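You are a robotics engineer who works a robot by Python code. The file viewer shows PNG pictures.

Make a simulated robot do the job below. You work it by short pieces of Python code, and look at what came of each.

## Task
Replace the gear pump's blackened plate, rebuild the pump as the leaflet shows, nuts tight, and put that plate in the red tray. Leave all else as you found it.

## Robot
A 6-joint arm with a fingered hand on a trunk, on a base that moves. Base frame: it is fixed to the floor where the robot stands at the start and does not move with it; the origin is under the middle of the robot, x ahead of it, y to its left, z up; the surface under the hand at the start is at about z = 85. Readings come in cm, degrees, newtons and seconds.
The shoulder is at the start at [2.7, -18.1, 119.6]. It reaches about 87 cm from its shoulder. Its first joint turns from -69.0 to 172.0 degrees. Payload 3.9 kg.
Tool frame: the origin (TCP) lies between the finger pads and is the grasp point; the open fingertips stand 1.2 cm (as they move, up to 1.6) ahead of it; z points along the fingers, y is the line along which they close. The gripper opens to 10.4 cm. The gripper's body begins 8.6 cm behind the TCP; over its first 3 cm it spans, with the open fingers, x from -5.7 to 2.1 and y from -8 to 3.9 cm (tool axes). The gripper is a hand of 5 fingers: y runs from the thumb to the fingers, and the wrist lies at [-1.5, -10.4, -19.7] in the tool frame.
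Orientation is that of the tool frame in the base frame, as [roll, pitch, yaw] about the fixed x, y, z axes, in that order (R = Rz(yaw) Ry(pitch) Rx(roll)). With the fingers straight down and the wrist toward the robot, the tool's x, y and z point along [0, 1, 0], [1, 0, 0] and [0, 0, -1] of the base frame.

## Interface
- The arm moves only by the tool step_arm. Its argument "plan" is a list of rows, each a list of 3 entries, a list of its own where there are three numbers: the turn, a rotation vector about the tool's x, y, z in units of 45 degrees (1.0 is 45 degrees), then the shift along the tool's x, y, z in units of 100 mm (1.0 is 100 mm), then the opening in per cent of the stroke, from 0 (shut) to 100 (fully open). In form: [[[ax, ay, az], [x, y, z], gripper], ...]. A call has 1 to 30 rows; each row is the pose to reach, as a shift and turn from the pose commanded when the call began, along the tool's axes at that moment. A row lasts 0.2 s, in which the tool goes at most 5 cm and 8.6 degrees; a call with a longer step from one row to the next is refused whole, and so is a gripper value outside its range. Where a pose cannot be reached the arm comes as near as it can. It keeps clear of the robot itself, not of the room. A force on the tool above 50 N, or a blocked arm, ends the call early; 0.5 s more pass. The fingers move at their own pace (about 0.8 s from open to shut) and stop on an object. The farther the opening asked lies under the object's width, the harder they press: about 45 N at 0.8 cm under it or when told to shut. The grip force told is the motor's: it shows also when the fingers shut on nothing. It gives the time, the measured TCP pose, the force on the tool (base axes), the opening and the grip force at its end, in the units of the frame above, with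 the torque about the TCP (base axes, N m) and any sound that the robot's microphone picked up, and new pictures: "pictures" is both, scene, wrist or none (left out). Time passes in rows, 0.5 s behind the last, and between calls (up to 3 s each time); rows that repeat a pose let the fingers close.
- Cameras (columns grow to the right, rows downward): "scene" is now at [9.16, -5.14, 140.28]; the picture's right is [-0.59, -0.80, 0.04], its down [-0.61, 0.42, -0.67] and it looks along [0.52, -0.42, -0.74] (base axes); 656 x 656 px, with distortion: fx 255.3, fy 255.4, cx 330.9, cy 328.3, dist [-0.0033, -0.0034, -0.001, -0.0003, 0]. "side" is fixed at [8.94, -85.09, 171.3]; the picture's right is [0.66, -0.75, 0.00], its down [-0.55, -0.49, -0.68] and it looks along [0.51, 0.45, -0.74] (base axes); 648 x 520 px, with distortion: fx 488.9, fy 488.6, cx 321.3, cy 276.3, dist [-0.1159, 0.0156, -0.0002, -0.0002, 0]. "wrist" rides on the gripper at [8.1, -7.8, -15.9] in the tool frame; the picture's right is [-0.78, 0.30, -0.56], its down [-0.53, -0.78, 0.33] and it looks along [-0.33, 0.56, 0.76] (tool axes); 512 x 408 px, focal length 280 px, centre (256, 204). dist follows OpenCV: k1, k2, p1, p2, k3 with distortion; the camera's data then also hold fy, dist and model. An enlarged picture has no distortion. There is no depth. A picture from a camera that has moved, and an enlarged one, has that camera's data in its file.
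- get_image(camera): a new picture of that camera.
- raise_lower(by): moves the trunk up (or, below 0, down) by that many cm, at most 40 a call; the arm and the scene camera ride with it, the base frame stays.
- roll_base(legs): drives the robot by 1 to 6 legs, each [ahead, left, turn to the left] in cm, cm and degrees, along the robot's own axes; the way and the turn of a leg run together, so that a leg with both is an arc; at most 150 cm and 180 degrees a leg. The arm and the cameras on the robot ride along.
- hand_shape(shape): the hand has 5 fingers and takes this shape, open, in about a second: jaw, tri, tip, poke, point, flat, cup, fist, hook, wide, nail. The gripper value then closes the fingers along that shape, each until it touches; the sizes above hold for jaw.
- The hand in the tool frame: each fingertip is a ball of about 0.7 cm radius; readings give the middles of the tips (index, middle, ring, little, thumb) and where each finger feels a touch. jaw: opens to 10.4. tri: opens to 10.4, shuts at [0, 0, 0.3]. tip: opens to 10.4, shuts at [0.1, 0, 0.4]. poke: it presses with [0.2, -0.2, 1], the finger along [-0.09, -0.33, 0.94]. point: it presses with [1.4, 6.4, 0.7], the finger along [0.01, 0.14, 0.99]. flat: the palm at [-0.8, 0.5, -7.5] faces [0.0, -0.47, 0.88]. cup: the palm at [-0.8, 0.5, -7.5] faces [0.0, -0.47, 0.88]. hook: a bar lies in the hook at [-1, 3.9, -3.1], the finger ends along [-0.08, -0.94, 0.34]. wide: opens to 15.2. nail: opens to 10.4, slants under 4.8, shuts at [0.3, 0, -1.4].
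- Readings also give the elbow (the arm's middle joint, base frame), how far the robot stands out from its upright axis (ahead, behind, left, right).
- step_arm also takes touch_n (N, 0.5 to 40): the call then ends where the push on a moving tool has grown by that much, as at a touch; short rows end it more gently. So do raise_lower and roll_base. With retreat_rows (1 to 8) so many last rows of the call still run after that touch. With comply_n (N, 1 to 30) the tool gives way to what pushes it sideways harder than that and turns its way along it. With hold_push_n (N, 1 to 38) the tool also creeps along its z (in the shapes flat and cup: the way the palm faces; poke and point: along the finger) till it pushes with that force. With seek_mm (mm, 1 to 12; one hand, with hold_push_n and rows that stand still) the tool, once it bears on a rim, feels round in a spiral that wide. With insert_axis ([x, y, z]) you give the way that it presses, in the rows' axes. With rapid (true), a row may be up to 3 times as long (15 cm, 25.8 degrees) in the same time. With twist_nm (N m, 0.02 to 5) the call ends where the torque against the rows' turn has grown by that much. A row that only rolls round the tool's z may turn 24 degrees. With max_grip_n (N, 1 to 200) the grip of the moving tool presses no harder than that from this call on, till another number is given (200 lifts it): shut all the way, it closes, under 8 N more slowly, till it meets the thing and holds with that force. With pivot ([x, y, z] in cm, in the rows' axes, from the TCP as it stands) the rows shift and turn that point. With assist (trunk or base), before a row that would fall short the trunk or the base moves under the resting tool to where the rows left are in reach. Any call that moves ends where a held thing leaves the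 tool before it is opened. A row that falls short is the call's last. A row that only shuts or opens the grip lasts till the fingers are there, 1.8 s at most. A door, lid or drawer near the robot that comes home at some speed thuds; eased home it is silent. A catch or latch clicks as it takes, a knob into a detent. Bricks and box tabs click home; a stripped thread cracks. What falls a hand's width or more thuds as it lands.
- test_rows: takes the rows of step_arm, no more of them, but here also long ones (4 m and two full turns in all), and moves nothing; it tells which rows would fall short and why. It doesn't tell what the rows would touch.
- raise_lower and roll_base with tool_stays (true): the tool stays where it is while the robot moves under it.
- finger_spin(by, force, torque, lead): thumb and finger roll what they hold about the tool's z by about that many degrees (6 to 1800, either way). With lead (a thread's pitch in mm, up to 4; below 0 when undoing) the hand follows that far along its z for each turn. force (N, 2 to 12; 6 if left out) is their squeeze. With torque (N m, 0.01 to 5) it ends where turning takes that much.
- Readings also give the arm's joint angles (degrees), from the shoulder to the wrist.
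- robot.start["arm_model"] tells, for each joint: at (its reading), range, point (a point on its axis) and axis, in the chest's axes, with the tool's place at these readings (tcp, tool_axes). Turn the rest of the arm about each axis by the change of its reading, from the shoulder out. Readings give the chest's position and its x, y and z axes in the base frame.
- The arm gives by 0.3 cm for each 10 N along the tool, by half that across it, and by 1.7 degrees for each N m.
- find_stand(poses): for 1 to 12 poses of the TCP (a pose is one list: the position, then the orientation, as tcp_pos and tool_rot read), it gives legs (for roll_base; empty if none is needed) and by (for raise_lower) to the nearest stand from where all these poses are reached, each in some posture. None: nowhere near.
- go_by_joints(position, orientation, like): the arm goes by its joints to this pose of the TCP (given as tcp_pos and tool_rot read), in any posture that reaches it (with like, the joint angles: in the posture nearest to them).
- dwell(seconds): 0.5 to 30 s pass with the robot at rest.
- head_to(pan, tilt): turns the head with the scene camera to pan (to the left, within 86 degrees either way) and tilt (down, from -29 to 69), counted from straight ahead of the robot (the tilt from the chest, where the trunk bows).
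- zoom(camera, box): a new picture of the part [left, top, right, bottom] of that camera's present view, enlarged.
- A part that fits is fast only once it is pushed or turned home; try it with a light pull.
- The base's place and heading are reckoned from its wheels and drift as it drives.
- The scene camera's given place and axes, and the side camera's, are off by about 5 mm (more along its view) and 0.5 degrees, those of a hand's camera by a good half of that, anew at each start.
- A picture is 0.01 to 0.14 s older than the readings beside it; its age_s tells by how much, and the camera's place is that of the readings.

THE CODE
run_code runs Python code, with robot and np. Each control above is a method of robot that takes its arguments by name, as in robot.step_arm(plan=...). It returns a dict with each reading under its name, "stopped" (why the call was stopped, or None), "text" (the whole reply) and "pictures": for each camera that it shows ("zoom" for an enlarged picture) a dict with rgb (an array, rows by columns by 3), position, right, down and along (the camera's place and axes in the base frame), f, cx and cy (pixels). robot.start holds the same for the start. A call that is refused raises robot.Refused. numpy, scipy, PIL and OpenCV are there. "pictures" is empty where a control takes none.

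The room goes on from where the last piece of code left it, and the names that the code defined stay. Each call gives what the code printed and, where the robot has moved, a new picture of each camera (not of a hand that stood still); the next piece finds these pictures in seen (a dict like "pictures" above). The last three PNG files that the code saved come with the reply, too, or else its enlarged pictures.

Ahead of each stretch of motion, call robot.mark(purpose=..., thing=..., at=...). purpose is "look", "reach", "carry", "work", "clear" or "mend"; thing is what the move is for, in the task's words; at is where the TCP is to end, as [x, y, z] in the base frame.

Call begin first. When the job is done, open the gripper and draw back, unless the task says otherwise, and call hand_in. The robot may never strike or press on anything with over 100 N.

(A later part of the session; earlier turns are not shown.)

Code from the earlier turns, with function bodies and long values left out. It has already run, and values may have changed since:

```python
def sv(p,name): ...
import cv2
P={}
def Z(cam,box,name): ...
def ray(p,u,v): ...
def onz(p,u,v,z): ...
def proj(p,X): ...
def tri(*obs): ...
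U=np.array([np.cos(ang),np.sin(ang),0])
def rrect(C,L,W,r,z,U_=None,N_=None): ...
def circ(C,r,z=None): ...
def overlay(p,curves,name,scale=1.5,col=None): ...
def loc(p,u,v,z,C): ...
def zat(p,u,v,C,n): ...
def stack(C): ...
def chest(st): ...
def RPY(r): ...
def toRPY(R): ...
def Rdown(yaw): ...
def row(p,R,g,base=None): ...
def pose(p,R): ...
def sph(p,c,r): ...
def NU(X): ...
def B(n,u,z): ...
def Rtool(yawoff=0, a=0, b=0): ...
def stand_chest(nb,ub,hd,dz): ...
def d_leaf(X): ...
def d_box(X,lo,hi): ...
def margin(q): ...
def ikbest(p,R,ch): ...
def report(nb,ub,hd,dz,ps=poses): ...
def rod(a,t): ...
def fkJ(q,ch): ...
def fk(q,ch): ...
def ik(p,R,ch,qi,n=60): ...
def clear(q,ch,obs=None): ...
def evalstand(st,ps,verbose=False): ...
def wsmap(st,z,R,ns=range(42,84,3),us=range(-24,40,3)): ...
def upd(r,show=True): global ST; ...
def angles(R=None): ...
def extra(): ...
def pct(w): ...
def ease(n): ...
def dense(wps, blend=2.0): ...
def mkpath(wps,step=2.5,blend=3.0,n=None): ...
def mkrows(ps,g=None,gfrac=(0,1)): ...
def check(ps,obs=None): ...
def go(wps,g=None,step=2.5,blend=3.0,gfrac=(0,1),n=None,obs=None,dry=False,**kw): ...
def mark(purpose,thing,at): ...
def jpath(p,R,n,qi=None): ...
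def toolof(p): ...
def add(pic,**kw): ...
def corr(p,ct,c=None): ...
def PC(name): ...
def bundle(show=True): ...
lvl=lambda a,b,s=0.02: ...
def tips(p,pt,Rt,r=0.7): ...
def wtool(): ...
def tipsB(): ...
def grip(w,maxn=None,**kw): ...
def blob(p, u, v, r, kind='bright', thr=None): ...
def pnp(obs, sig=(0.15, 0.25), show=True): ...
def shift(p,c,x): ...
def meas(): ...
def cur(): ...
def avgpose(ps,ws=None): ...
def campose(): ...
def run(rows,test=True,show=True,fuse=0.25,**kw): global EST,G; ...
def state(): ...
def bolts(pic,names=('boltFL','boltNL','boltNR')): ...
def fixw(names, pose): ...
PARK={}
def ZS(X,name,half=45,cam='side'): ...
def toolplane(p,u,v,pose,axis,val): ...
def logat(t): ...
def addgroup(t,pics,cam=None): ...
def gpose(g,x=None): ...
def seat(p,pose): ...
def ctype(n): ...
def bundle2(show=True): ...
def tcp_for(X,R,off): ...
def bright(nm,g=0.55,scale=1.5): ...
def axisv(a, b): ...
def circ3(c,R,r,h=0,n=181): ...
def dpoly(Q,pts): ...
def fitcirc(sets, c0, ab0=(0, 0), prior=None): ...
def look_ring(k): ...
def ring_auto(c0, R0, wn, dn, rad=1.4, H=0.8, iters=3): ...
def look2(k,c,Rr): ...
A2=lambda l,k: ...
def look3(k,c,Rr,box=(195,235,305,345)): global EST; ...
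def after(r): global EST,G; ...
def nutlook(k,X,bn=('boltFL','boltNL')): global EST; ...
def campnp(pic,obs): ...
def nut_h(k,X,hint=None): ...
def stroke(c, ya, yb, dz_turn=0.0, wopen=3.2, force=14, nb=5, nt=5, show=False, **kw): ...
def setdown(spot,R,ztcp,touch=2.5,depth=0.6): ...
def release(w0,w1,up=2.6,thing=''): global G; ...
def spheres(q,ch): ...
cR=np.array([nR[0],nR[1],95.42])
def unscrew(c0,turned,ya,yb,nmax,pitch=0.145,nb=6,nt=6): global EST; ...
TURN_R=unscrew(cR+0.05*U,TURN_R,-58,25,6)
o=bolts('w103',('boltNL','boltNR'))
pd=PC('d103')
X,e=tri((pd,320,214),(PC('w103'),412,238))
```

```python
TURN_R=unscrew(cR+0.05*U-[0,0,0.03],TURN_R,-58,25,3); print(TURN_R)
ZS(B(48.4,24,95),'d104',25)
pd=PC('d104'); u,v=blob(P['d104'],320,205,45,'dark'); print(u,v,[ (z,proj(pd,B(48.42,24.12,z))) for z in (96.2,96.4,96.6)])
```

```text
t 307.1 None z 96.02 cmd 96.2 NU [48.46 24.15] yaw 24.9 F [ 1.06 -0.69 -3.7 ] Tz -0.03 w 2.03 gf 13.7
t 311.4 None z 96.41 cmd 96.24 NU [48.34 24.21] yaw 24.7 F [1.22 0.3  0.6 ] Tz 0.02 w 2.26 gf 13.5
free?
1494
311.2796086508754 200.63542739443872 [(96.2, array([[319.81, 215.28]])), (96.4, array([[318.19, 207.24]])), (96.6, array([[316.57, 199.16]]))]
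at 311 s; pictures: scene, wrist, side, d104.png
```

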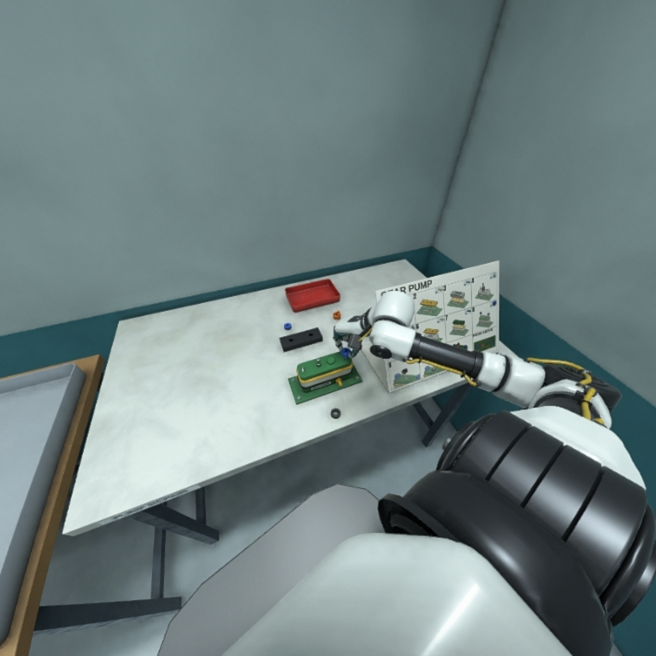

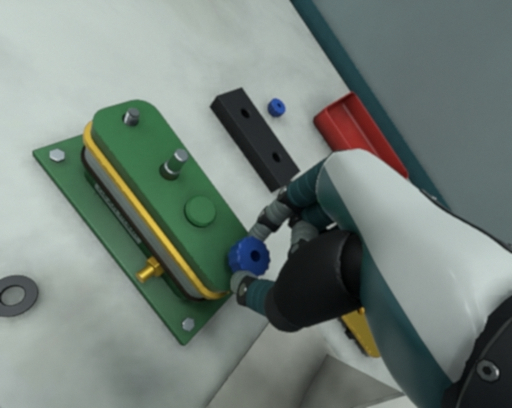

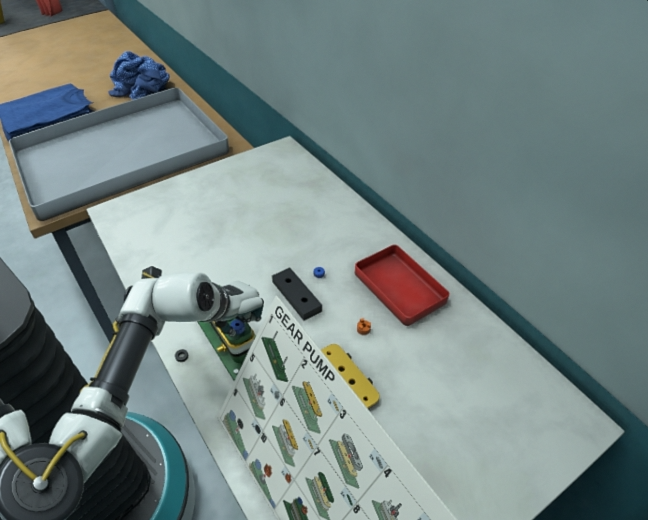

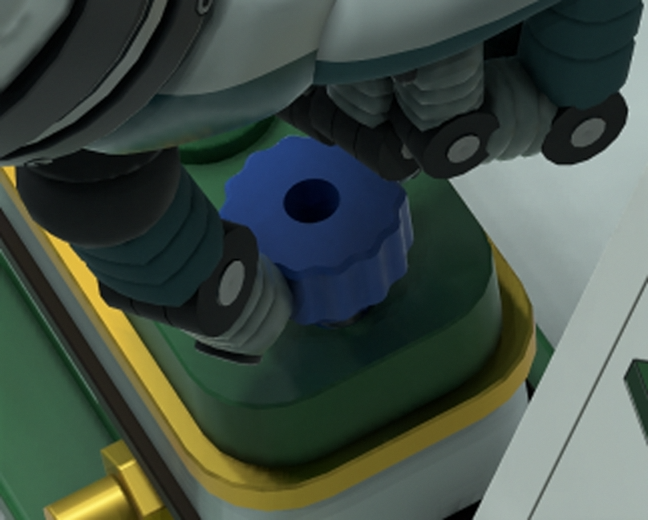

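```python
p0,R0=cur(); print(NU(p0))
spot=B(74.45,22.0,86.65); mark('carry','right nut',spot)
wps=[(p0+[0,0,2.6],R0),(B(56,23,99),Rtool(15)),(B(74.45,22,91),Rtool(0)),(spot+[0,0,0.9],Rtool(0))]
go(wps,dry=True,blend=2.0)
r=go(wps,blend=2.0,step=2.2,max_grip_n=10); extra()
ZS(spot,'d105',25); Z('wrist',[160,170,360,330],'w105')
```

```text
[48.42 24.17 96.24]
check: margin 16.7 max dq 9.9 {'leaf': (3.6, 'palm'), 'pump': (4.5, 'palm'), 'table': (6.3, 'palm'), 'col': (8.0, 'upper')} q end [ 51.  14.   0.  35.   6. -50.   4.]
every row is in reach
check: margin 16.7 max dq 8.3 {'leaf': (3.6, 'palm'), 'pump': (4.4, 'palm'), 'table': (6.3, 'palm'), 'col': (8.0, 'upper')} q end [ 51.  14.   0.  35.   6. -50.   4.]
t 317.3 stop: None | F(NUz) [ 0.71  0.74 -0.6 ] T [-0.    0.03  0.02] w 2.2 gf 9.9 q [49.1, 14.6, 0.0, 39.4, 6.8, -52.0, 4.5]
   meas avg [74.47 22.05 87.53] [ 0.09 -0.04 -0.12] EST [74.45 22.01 87.54] [ 0.02 -0.01 -0.03]
shape: tip | fingertips: [[0.08, 1.67, 0.43], [-0.78, -0.16, -5.92], [-2.54, -0.49, -6.49], [-3.72, -0.43, -7.11], [0.04, -1.87, 0.23]] | touch: [[0.12, 1.29, 0.43], -, -, -, [0.09, -1.29, 0.28]] | joints allow a turn about the tool's z of: [40.0, -20.0]
at 317 s; pictures: scene, wrist, side, d105.png, w105.png
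```

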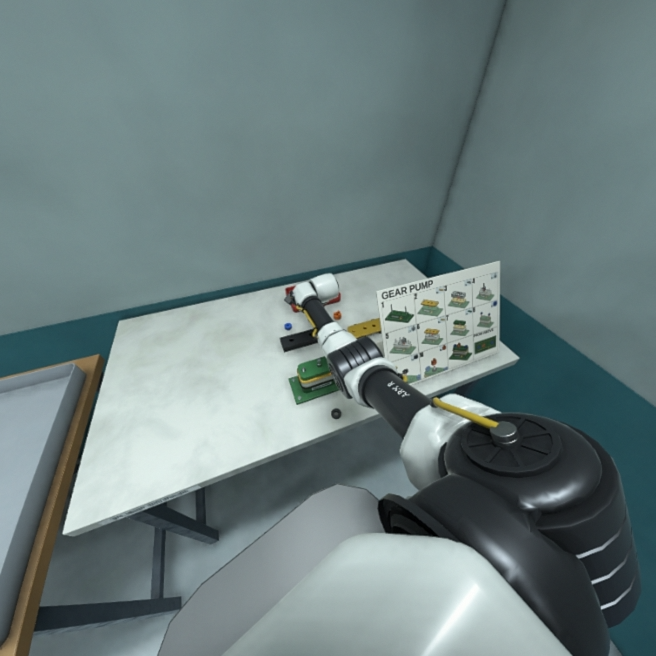

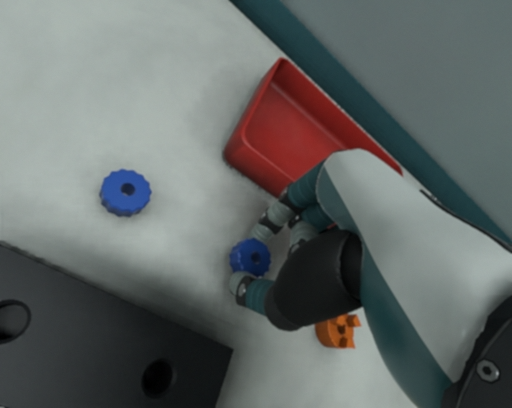

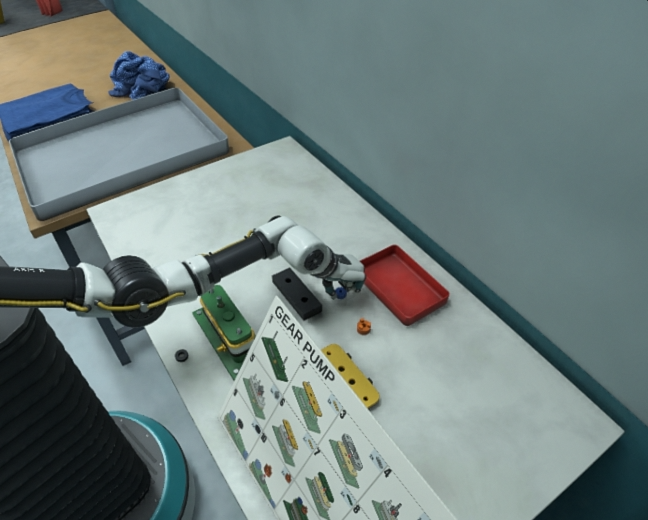

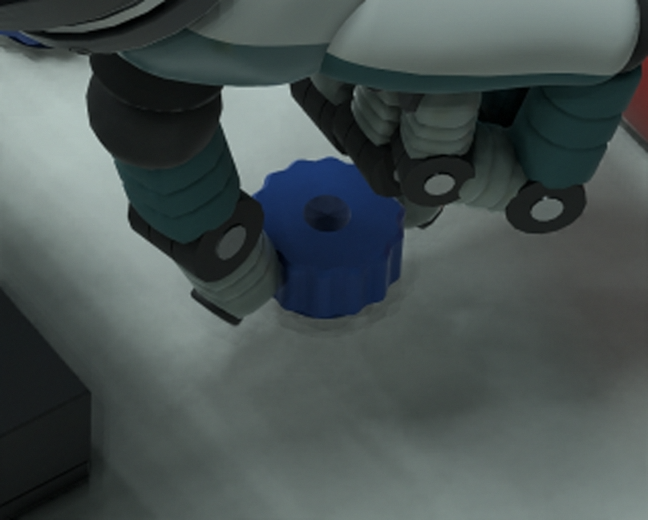

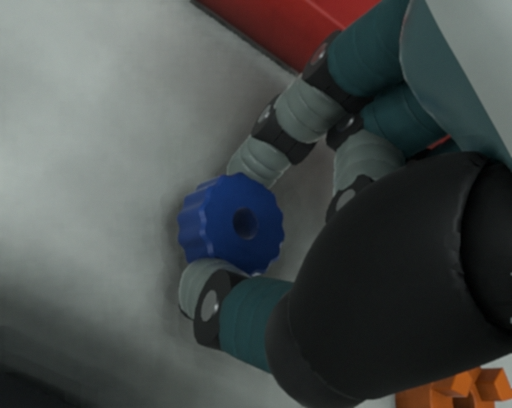

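```python
setdown(spot,Rtool(0),86.6,touch=2.0,depth=0.5)
PARK['nutR']=cur(); print(NU(cur()[0]))
release(2.3,4.2,up=2.8,thing='right nut')
ZS(spot,'d106',25)
PC0=B(48.39,17.8,0)
hov=PC0+[0,0,98.6]; mark('reach','cover',PC0+[0,0,93.8])
p0,R0=cur()
r=go([(p0+[0,0,2],R0),(B(58,18.5,99.5),Rtool(0.3)),(hov,Rtool(0.3))],g=pct(8),blend=4)
r=robot.hand_shape(shape='tri'); upd(r); G=100; extra()
Z('wrist',[0,0,512,408],'w106')
```

```text
check: margin 28.7 max dq 3.7 {'leaf': (11.8, 'wrist'), 'pump': (4.7, 'fore'), 'table': (4.9, 'palm'), 'col': (11.2, 'upper')} q end [ 52.  14.   0.  31.   6. -46.   4.]
t 319.4 stop: stopped in row 8: the force on the tool changed by as much as was asked; the commanded pose now lies on the row's line, as far along as the tool got | F(NUz) [-0.87 -1.32  1.  ] T [-0.01  0.01  0.  ] w 2.27 gf 9.8 q [49.7, 14.4, 0.0, 36.4, 6.8, -49.5, 4.2]
   meas avg [74.39 22.01 86.52] [ 0.1  -0.02 -0.04] EST [74.39 22.01 86.52] [ 0.1  -0.02 -0.04]
shape: tip | fingertips: [[0.08, 1.67, 0.43], [-0.78, -0.16, -5.92], [-2.54, -0.49, -6.49], [-3.72, -0.43, -7.11], [0.05, -1.85, 0.32]] | touch: [[0.01, 1.33, 0.41], -, -, -, [-0.14, -1.32, 0.36]] | joints allow a turn about the tool's z of: [40.0, -20.0] | stopped in row 8: the force on the tool changed by as much as was asked; the commanded pose now lies on the row's line, as far along as the tool got
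[74.39 22.01 86.52]
t 321.7 stop: None | F(NUz) [-0.1   0.03 -0.7 ] T [ 0.04 -0.   -0.02] w 4.32 gf 0.0 q [48.3, 15.0, 0.0, 44.2, 7.0, -55.9, 4.9]
   meas avg [74.3  22.09 89.26] [ 0.11 -0.07 -0.08] EST [74.37 22.03 89.31] [ 0.1  -0.03 -0.05]
check: margin 15.8 max dq 8.0 {'leaf': (8.7, 'wrist'), 'pump': (6.6, 'fore'), 'table': (8.4, 'palm'), 'col': (3.2, 'upper')} q end [  8.  14.   0. 128.   4. -99.  19.]
t 326.4 stop: None | F(NUz) [0.59 0.26 0.5 ] T [ 0.01  0.01 -0.01] w 7.74 gf 0.0 q [7.7, 13.7, 0.0, 128.1, 3.2, -99.6, 18.9]
   meas avg [48.42 17.75 98.5 ] [ 0.09 -0.08 -0.06] EST [48.4  17.79 98.58] [ 0.25 -0.02 -0.01]
t 327.3 stop: None | F(NUz) [-0.25 -0.55  0.1 ] T [ 0.01 -0.    0.  ] w 10.11 gf 0.0 q [7.7, 13.7, 0.0, 128.1, 3.2, -99.5, 18.9]
shape: tri | fingertips: [[0.94, 5.88, 0.26], [-0.91, 5.61, 0.41], [-2.5, -0.67, -5.57], [-3.62, -0.88, -6.21], [0.05, -5.9, 0.21]]
at 327 s; pictures: scene, wrist, side, d106.png, w106.png
```

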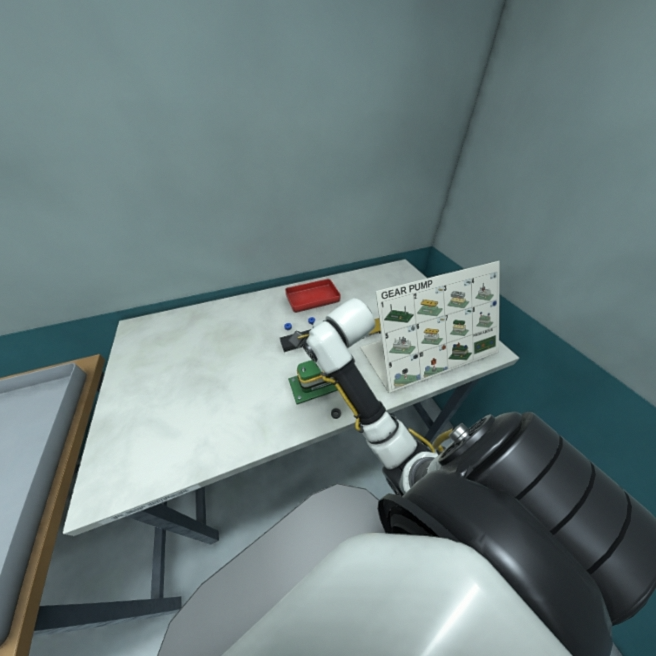

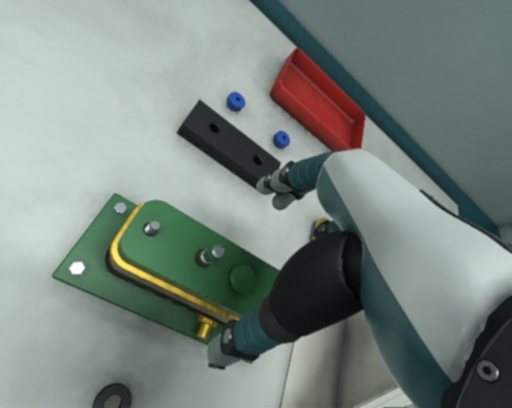

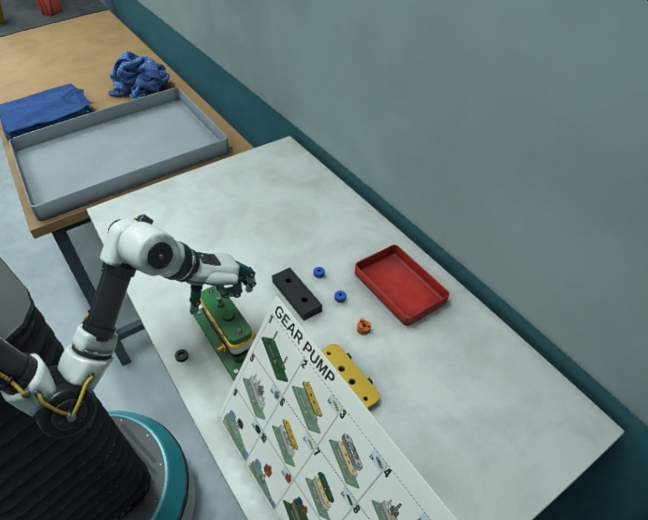

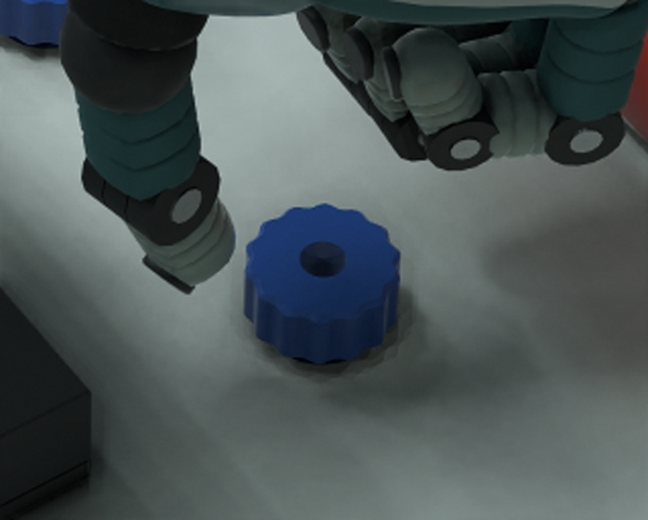

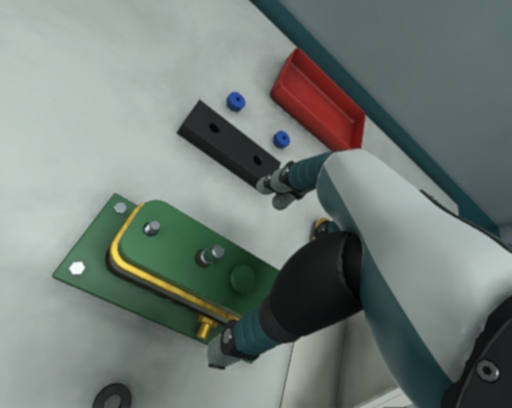

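```python
Z('wrist',[40,160,300,368],'w107')
o=bolts('w107',('boltFL','boltNL')); pt,Rt,_=pnp(o)
EST=avgpose([(pt,Rt),cur()],[0.6,0.4])
r=go([(PC0+[0,0,94.3],Rtool(0.3))],g=pct(6.4),n=7); extra()
Z('wrist',[40,130,340,370],'w108'); ZS(B(48.4,17.8,93.5),'d108',35)
o=bolts('w108',('boltFL','boltNL')); pt,Rt,_=pnp(o); print(tipsB())
```

```text
pnp [48.49 17.78 98.49] [ 0.07 -0.11 -0.11] by cam [48.56 17.86 98.49] read [48.4  17.79 98.58] res [-0. -0. -0.  0.]
check: margin 16.4 max dq 1.8 {'leaf': (10.1, 'palm'), 'pump': (2.4, 'palm'), 'table': (13.1, 'palm'), 'col': (2.4, 'upper')} q end [  3.  12.   0. 124.   2. -91.  18.]
t 329.3 stop: None | F(NUz) [ 0.25 -1.    0.5 ] T [-0.01 -0.01 -0.03] w 6.21 gf 0.1 q [2.8, 12.2, 0.0, 124.3, 1.3, -90.9, 18.6]
   meas avg [48.38 17.79 94.19] [ 0.09 -0.06 -0.06] EST [48.39 17.8  94.27] [ 0.25 -0.01 -0.02]
shape: tri | fingertips: [[0.94, 3.98, 0.4], [-0.88, 3.98, 0.35], [-2.55, -0.65, -5.72], [-3.61, -0.81, -6.25], [-0.03, -3.7, 0.37]] | joints allow a turn about the tool's z of: [80.0, -110.0]
pnp [48.34 17.75 94.2 ] [ 0.09 -0.01 -0.14] by cam [48.37 17.76 94.23] read [48.39 17.8  94.27] res [-0. -0.  0.  0.]
[[ 52.36  16.84  93.87]
 [ 52.37  18.66  93.92]
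 [ 47.75  20.35  99.99]
 [ 47.59  21.41 100.52]
 [ 44.69  17.84  93.9 ]]
at 329 s; pictures: scene, wrist, side, w107.png, w108.png, d108.png
```

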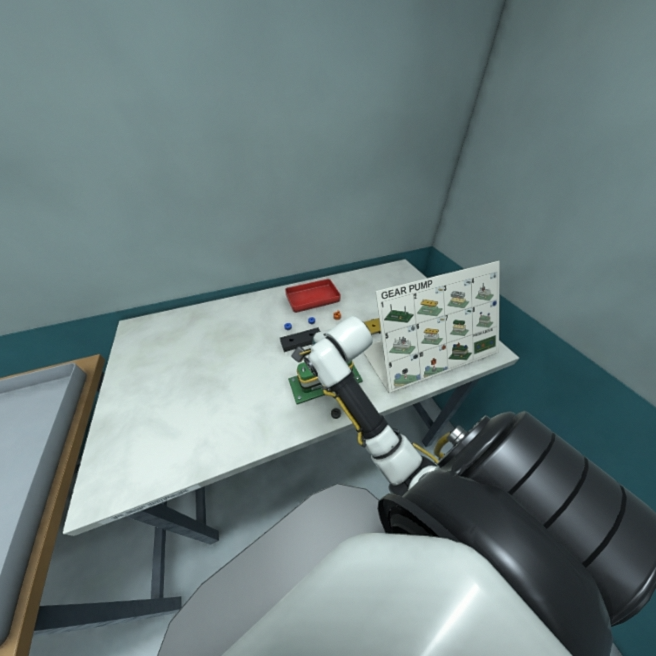

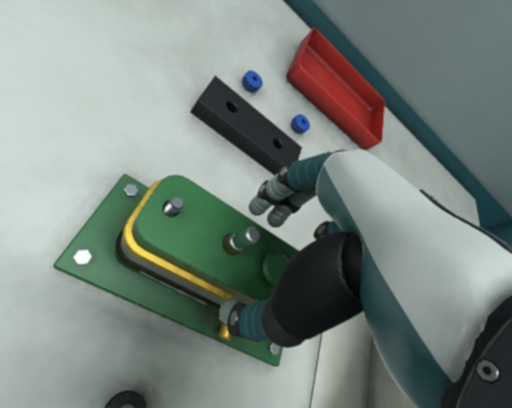

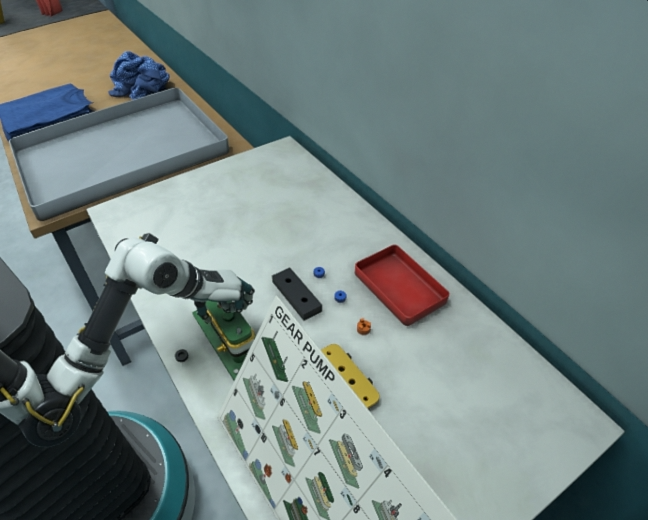

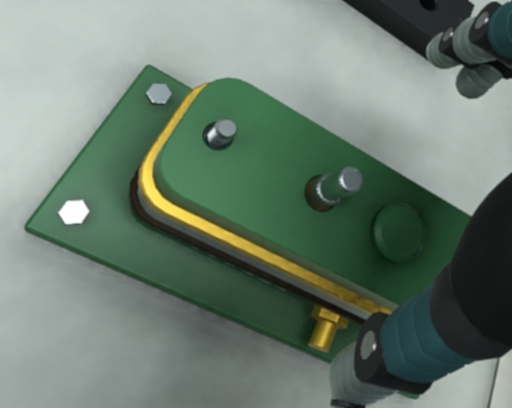

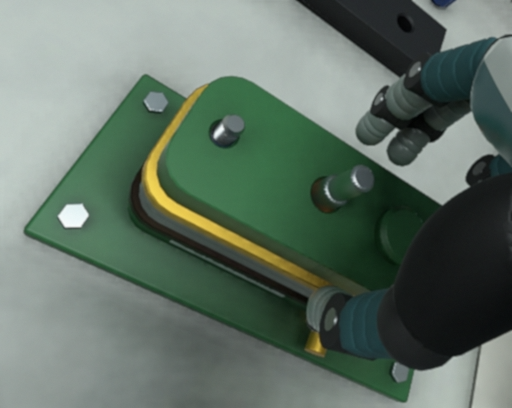

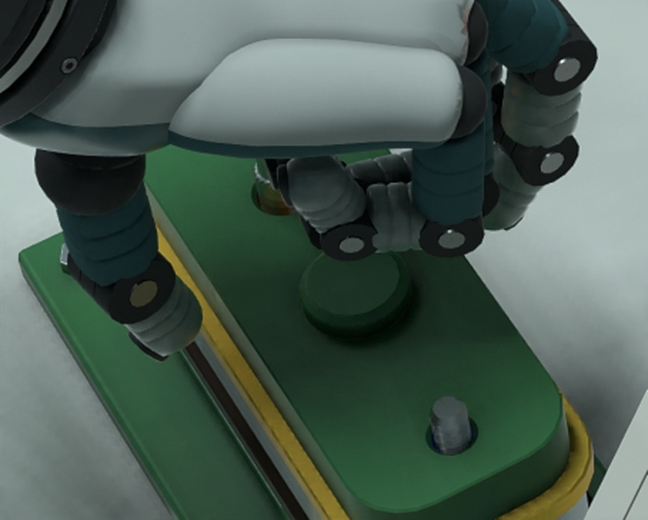

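```python
gC=B(48.35,17.82,93.8); Rg=Rtool(0.4)
rows=[row(cur()[0]*0.5+gC*0.5,Rg,pct(6.2)),row(gC,Rg,pct(5.9)),row(gC,Rg,0)]
r=run(rows,max_grip_n=22); extra()
GR={'cover':cur()}
mark('carry','cover',B(72.5,0,86.4))
r=go([(gC+[0,0,1.5],Rg)],n=5,touch_n=14); extra()
Z('wrist',[40,130,340,370],'w109'); ZS(B(48.4,17.8,93.5),'d109',35)
```

```text
t 331.1 stop: None | F(NUz) [ 0.87 -0.23 -0.8 ] T [-0.01  0.04 -0.01] w 4.26 gf 21.7 q [2.0, 12.4, 0.0, 124.3, 1.5, -89.6, 18.4]
   meas avg [48.34 17.84 93.87] [0.68 0.04 0.37] EST [48.35 17.82 93.82] [0.47 0.01 0.09]
shape: tri | fingertips: [[0.9, 2.84, 0.4], [-0.88, 2.77, 0.34], [-2.48, -0.65, -5.79], [-3.63, -0.84, -6.35], [0.0, -2.72, 0.19]] | touch: [[0.93, 2.56, 0.43], [-0.92, 2.6, 0.35], -, -, [0.02, -2.41, 0.16]] | joints allow a turn about the tool's z of: [80.0, -110.0]
check: margin 19.1 max dq 0.9 {'leaf': (10.1, 'palm'), 'pump': (2.1, 'palm'), 'table': (12.8, 'palm'), 'col': (2.4, 'upper')} q end [  4.  13.   0. 125.   2. -93.  19.]
t 332.6 stop: None | F(NUz) [-0.48  0.54 -3.3 ] T [-0.02 -0.   -0.04] w 3.66 gf 21.9 q [3.6, 12.7, 0.0, 125.6, 1.9, -92.7, 18.4]
   meas avg [48.35 17.74 95.26] [0.6  0.01 0.17] EST [48.35 17.82 95.3 ] [ 0.4 -0.  -0. ]
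shape: tri | fingertips: [[0.9, 2.71, 0.37], [-0.87, 2.76, 0.41], [-2.46, -0.46, -6.57], [-3.71, -0.52, -7.08], [0.01, -2.64, 0.26]] | touch: [[0.83, 2.62, 0.37], [-0.71, 2.55, 0.73], -, -, [0.03, -2.47, 0.33]] | joints allow a turn about the tool's z of: [80.0, -110.0]
at 333 s; pictures: scene, wrist, side, w109.png, d109.png
```

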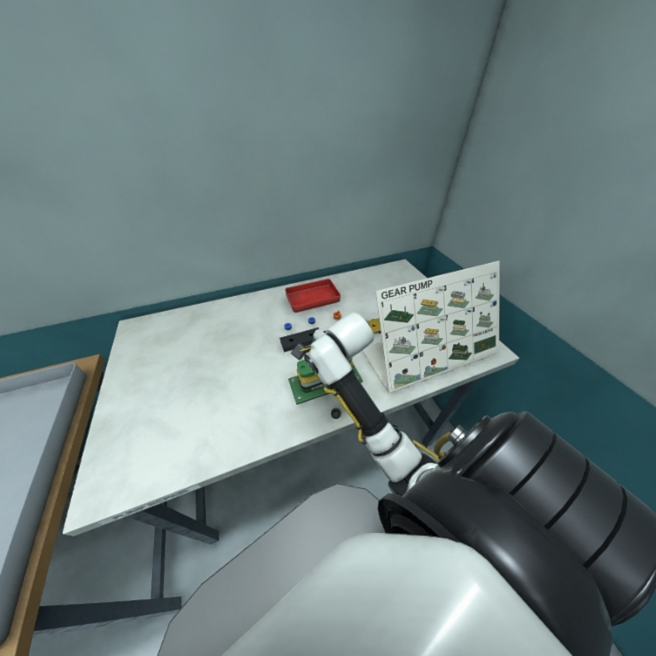

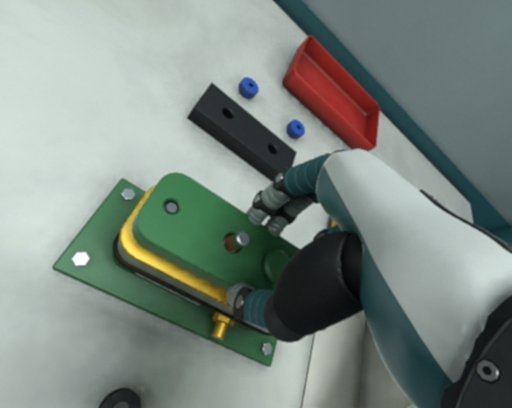

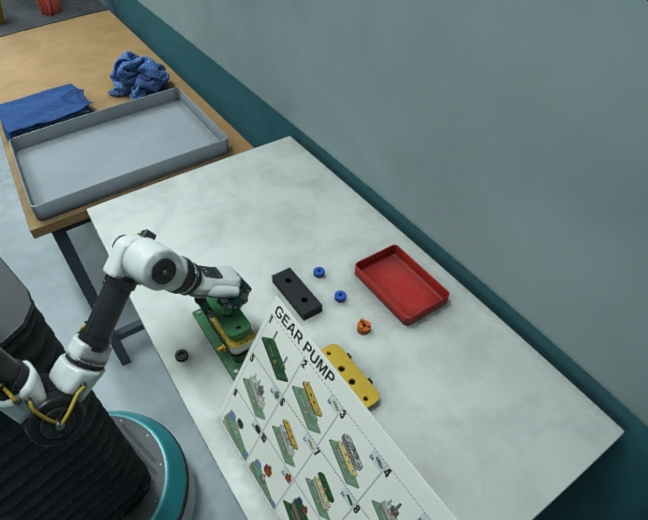

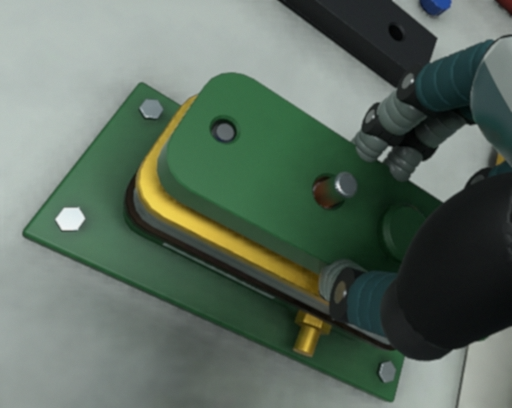

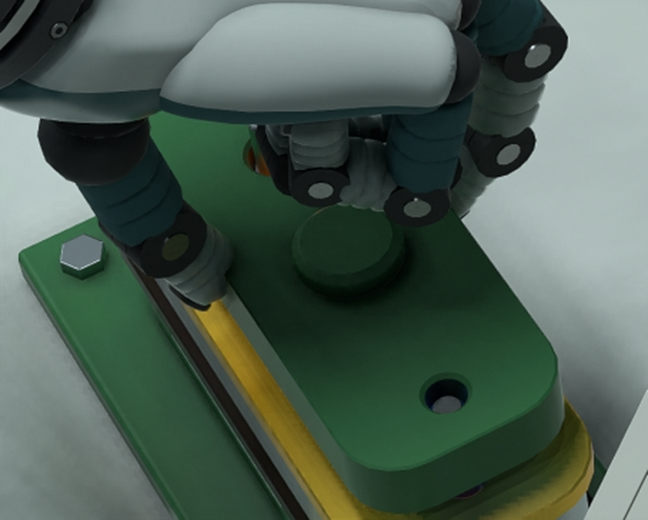

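```python
o=bolts('w109',('boltFL','boltNL','boltNR')); pt,Rt,_=pnp(o); fixw(['w109'],(pt,Rt))
pw=PC('w109'); pd=PC('d109')
for z in (94.03,95.0,95.3,95.53): print(z,'L',proj(pw,B(48.36,11.49,z)),'S',proj(pw,B(48.38,16,z)),'R',proj(pd,B(48.42,24.12,z)),'boss',proj(pd,B(48.47,19.56,z+0.38)))
print([ (z,proj(PC('d108'),B(48.42,24.12,z))) for z in (94.03,)])
Z('wrist',[210,180,310,260],'w110'); Z('wrist',[200,260,300,340],'w111')
```

```text
pnp [48.35 17.8  95.23] [ 0.54 -0.    0.14] by cam [48.39 17.78 95.24] read [48.35 17.82 95.3 ] res [ 0. -0.  0.  0. -0.  0.]
94.03 L [[215.91 140.71]] S [[314.18 199.64]] R [[452.89 436.13]] boss [[358.17 283.83]]
95.0 L [[224.39 132.3 ]] S [[325.9  194.27]] R [[447.45 409.07]] boss [[352.16 256.29]]
95.3 L [[227.16 129.55]] S [[329.72 192.52]] R [[445.75 400.62]] boss [[350.29 247.69]]
95.53 L [[229.34 127.39]] S [[332.71 191.15]] R [[444.45 394.11]] boss [[348.84 241.07]]
[(94.03, array([[452.89, 436.13]]))]
at 333 s; pictures: w110.png, w111.png
```

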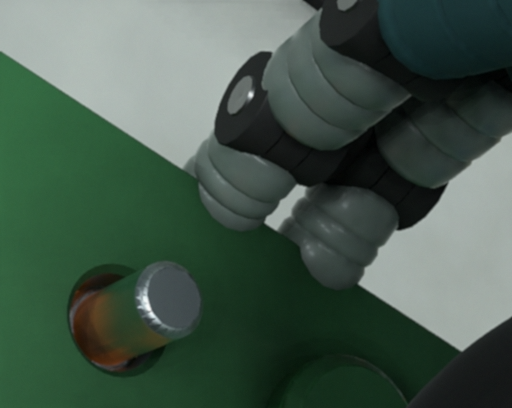

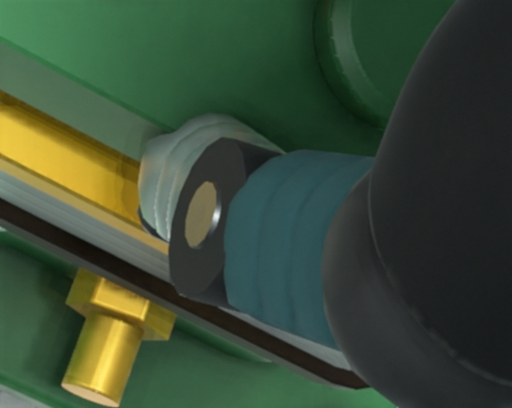

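```python
ZS(B(48.4,17.8,93.5),'d110',35)
a=cv2.cvtColor(P['d109']['rgb'],cv2.COLOR_RGB2GRAY).astype(np.float32); b=cv2.cvtColor(P['d110']['rgb'],cv2.COLOR_RGB2GRAY).astype(np.float32)
print(cv2.phaseCorrelate(a[350:440,400:500].copy(),b[350:440,400:500].copy()))
print(blob(P['d109'],447,397,32,'dark'),blob(P['d110'],447,397,32,'dark'))
print(robot.test_rows(plan=[[[0,0,0],[0,0,0],0]])['text'])
Z('side',[185,280,245,328],'d111')
```

```text
((0.020698379965566005, -0.04092650291435973), 0.9872854347229004)
[445.25 391.07] [445.3  391.05]
every row is in reach
fingertips at the last pose, as now bent (base frame): [[45.0, -29.4, 94.9], [44.5, -31.1, 94.9], [41.1, -31.9, 101.9], [40.7, -33.0, 102.4], [39.6, -28.9, 95.1]]
at 333 s; pictures: scene, wrist, side, d110.png, d111.png
```

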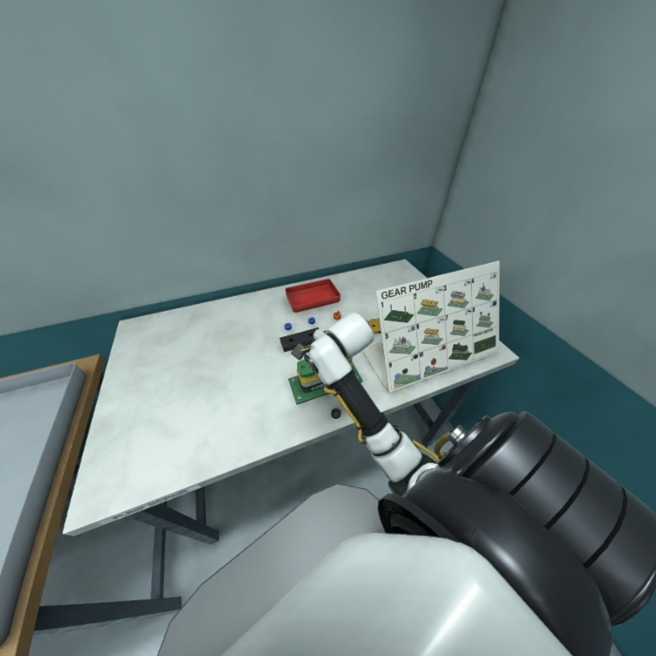

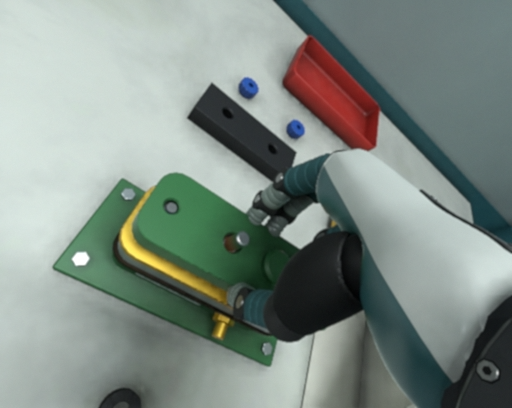

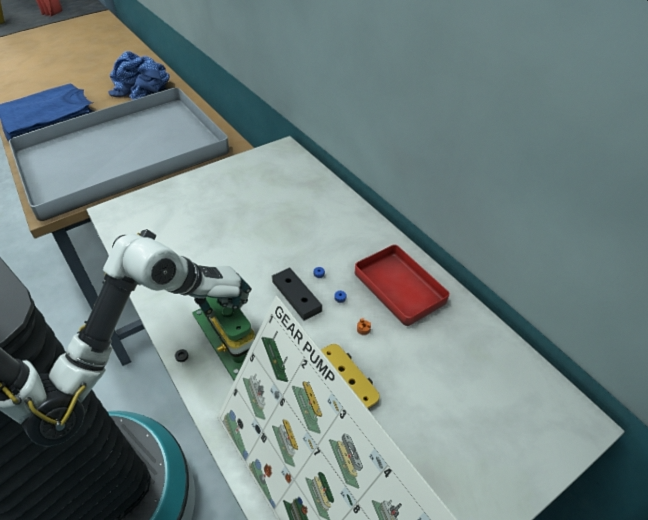

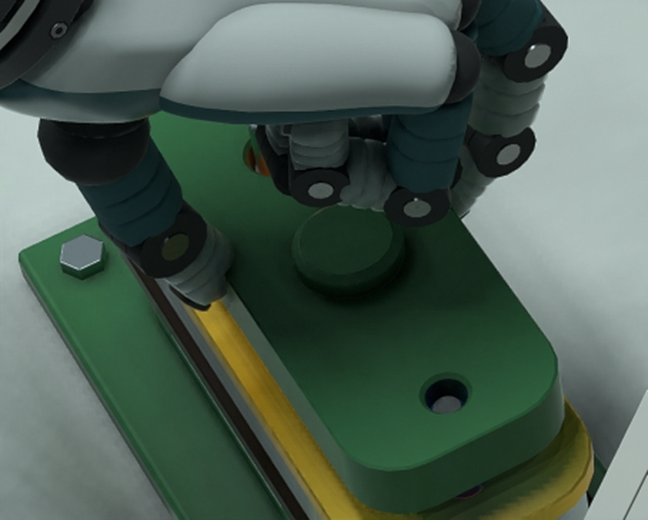

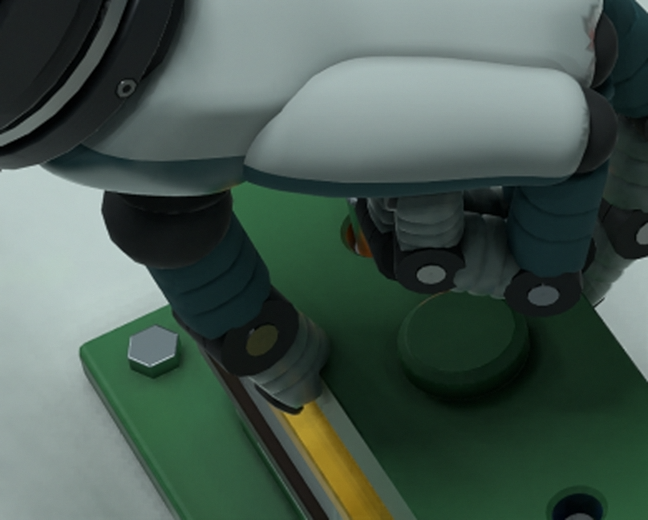

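```python
r=go([(gC+[0,0,5.6],Rg)],n=8,touch_n=8,max_grip_n=17); extra()
Z('wrist',[40,130,340,370],'w112'); ZS(B(48.4,17.8,96),'d112',40)
```

```text
check: margin 14.2 max dq 1.5 {'leaf': (10.1, 'palm'), 'pump': (3.6, 'palm'), 'table': (14.3, 'palm'), 'col': (2.6, 'upper')} q end [   9.   14.    0.  129.    4. -101.   19.]
t 334.9 stop: None | F(NUz) [ 0.16  0.99 -3.5 ] T [ 0.01 -0.    0.01] w 3.75 gf 16.9 q [8.4, 14.0, 0.0, 129.1, 3.7, -100.9, 18.7]
   meas avg [48.5  17.76 99.24] [ 0.57 -0.01  0.08] EST [48.35 17.82 99.4 ] [ 0.4 -0.  -0. ]
shape: tri | fingertips: [[0.9, 2.71, 0.37], [-0.78, 2.75, 0.43], [-2.46, -0.46, -6.57], [-3.71, -0.52, -7.08], [-0.06, -2.71, 0.37]] | touch: [[0.89, 2.54, 0.33], [-0.7, 2.4, 0.58], -, -, [0.01, -2.54, 0.26]] | joints allow a turn about the tool's z of: [70.0, -110.0]
at 335 s; pictures: scene, wrist, side, w112.png, d112.png
```

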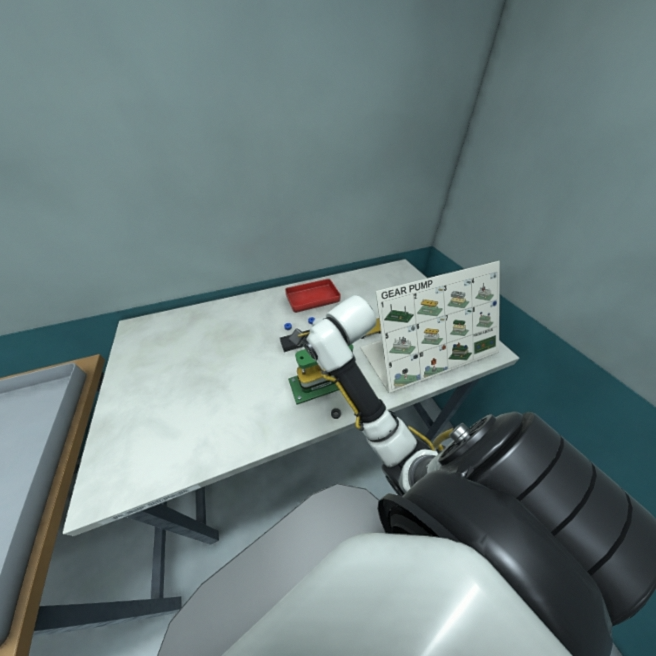

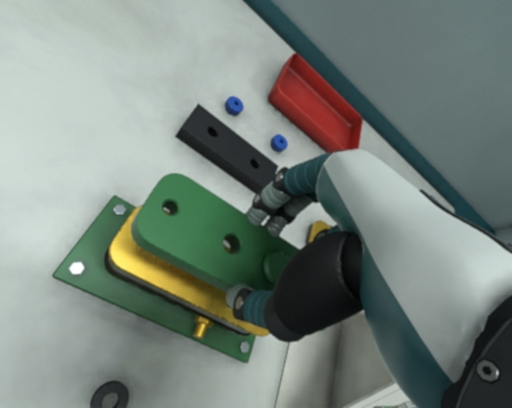

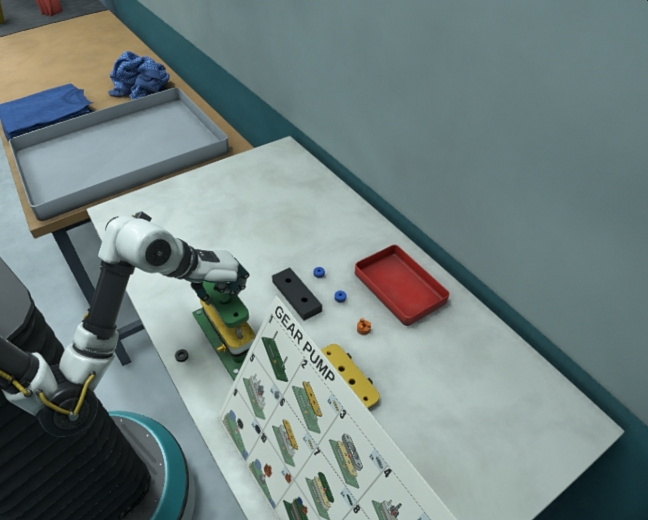

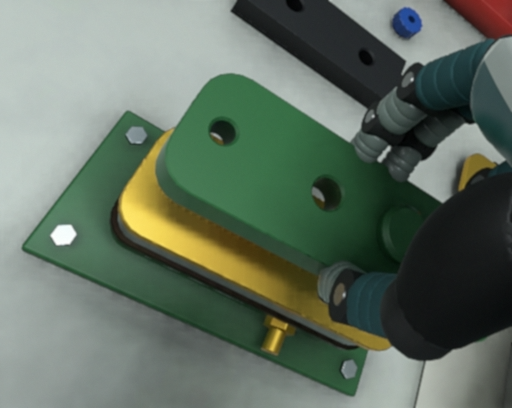

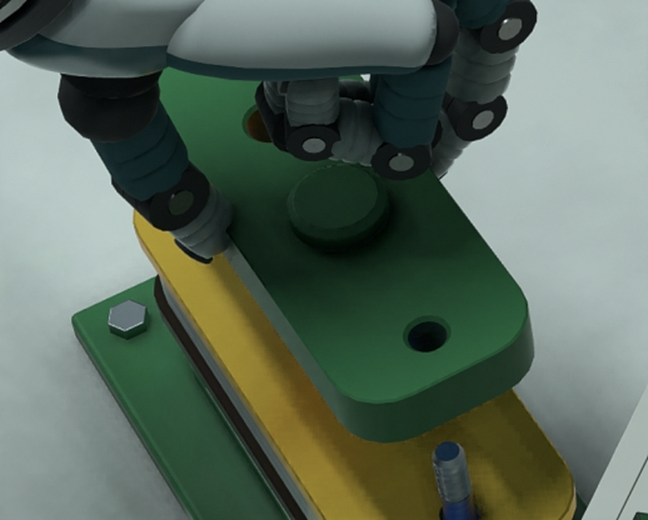

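```python
spot=B(72.5,0,86.6); mark('carry','cover',spot); Rp=Rtool(5)
p0,R0=cur()
wps=[(p0+[0,0,0.6],R0),(B(60,13,99),Rtool(1)),(B(72.5,0,91),Rp),(spot+[0,0,1.0],Rp)]
r=go(wps,blend=3.0,step=2.0); extra()
Z('wrist',[40,130,340,370],'w113')
print(blob(P['w112'],223,131,22,'dark'),blob(P['w113'],223,131,22,'dark'))
```

```text
check: margin 13.2 max dq 6.4 {'leaf': (10.2, 'palm'), 'pump': (7.4, 'palm'), 'table': (6.4, 'palm'), 'col': (1.3, 'upper')} q end [ 54.  -6.   0.  30. -16. -48.  20.]
t 341.7 stop: None | F(NUz) [ 0.27  0.24 -2.6 ] T [-0.01  0.   -0.01] w 3.77 gf 17.3 q [51.4, -6.0, 0.0, 34.7, -15.9, -50.2, 19.5]
   meas avg [72.38 -0.01 87.49] [4.81 0.39 0.06] EST [72.47 -0.   87.57] [4.95 0.1  0.01]
shape: tri | fingertips: [[0.8, 2.79, 0.38], [-0.9, 2.71, 0.42], [-2.46, -0.46, -6.57], [-3.71, -0.52, -7.08], [-0.14, -2.77, 0.36]] | touch: [[0.82, 2.49, 0.34], [-0.86, 2.58, 0.62], -, -, [-0.13, -2.51, 0.32]] | joints allow a turn about the tool's z of: [20.0, -30.0]
[223.32 129.9 ] [224.03 133.48]
at 342 s; pictures: scene, wrist, side, w113.png
```

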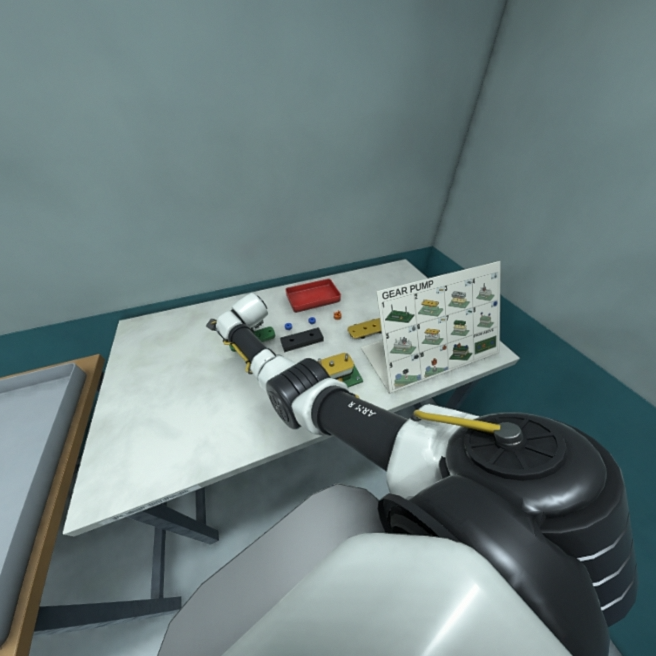

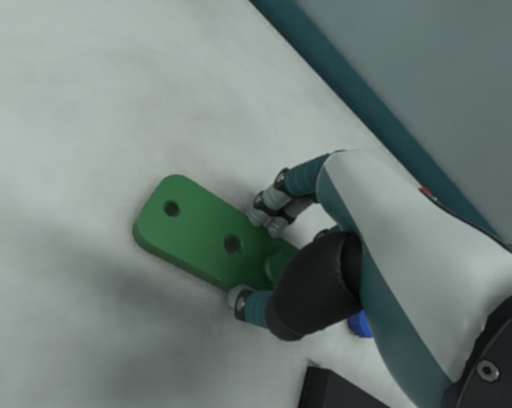

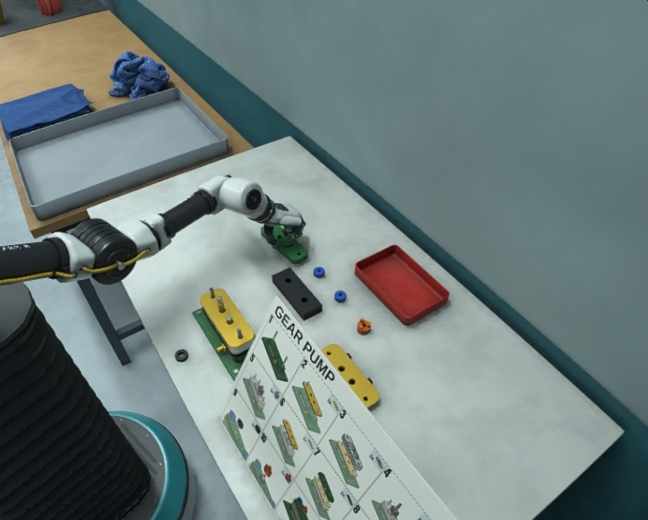

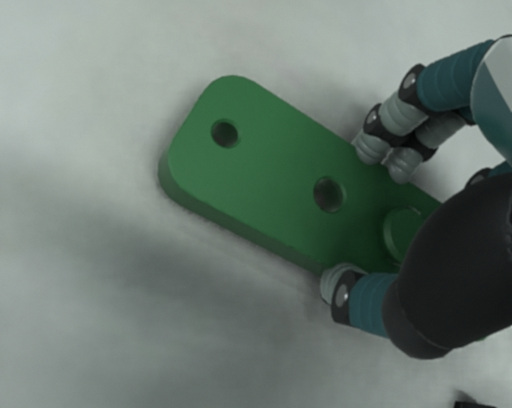

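```python
setdown(spot,Rp,86.6,touch=3.0,depth=0.6)
PARK['cover']=cur(); print(NU(cur()[0]))
release(4.6,7.0,up=2.8,thing='cover')
Z('wrist',[40,130,340,370],'w114'); ZS(B(48.4,17.8,92.5),'d114',45); ZS(B(48.4,17.8,92.5),'s114',45,'scene')
```

```text
check: margin 17.2 max dq 2.8 {'leaf': (26.3, 'elbow'), 'pump': (8.8, 'fore'), 'table': (4.8, 'palm'), 'col': (8.5, 'upper')} q end [ 54.  -6.   0.  26. -16. -44.  21.]
t 343.6 stop: stopped in row 7: the force on the tool changed by as much as was asked; the commanded pose now lies on the row's line, as far along as the tool got | F(NUz) [ 0.1  -0.03 -2.  ] T [ 0.05  0.04 -0.01] w 3.83 gf 16.7 q [52.4, -5.8, 0.0, 31.1, -16.4, -47.5, 20.5]
   meas avg [72.52 -0.03 86.65] [4.79 0.37 0.14] EST [72.52 -0.03 86.65] [4.79 0.37 0.14]
shape: tri | fingertips: [[0.8, 2.79, 0.38], [-0.9, 2.71, 0.42], [-2.46, -0.46, -6.57], [-3.71, -0.52, -7.08], [0.03, -2.72, 0.31]] | touch: [[0.77, 2.56, 0.32], [-0.8, 2.44, 0.59], -, -, [-0.03, -2.48, 0.3]] | joints allow a turn about the tool's z of: [20.0, -30.0] | stopped in row 7: the force on the tool changed by as much as was asked; the commanded pose now lies on the row's line, as far along as the tool got
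[72.52 -0.03 86.65]
t 346.1 stop: None | F(NUz) [-0.33  0.71  0.2 ] T [ 0.03 -0.03 -0.01] w 7.09 gf 0.0 q [51.7, -6.0, 0.0, 38.4, -14.7, -54.2, 18.2]
   meas avg [72.53 -0.04 89.49] [ 4.8   0.12 -0.23] EST [72.53 -0.03 89.46] [4.79 0.31 0.05]
at 346 s; pictures: scene, wrist, side, w114.png, d114.png, s114.png
```

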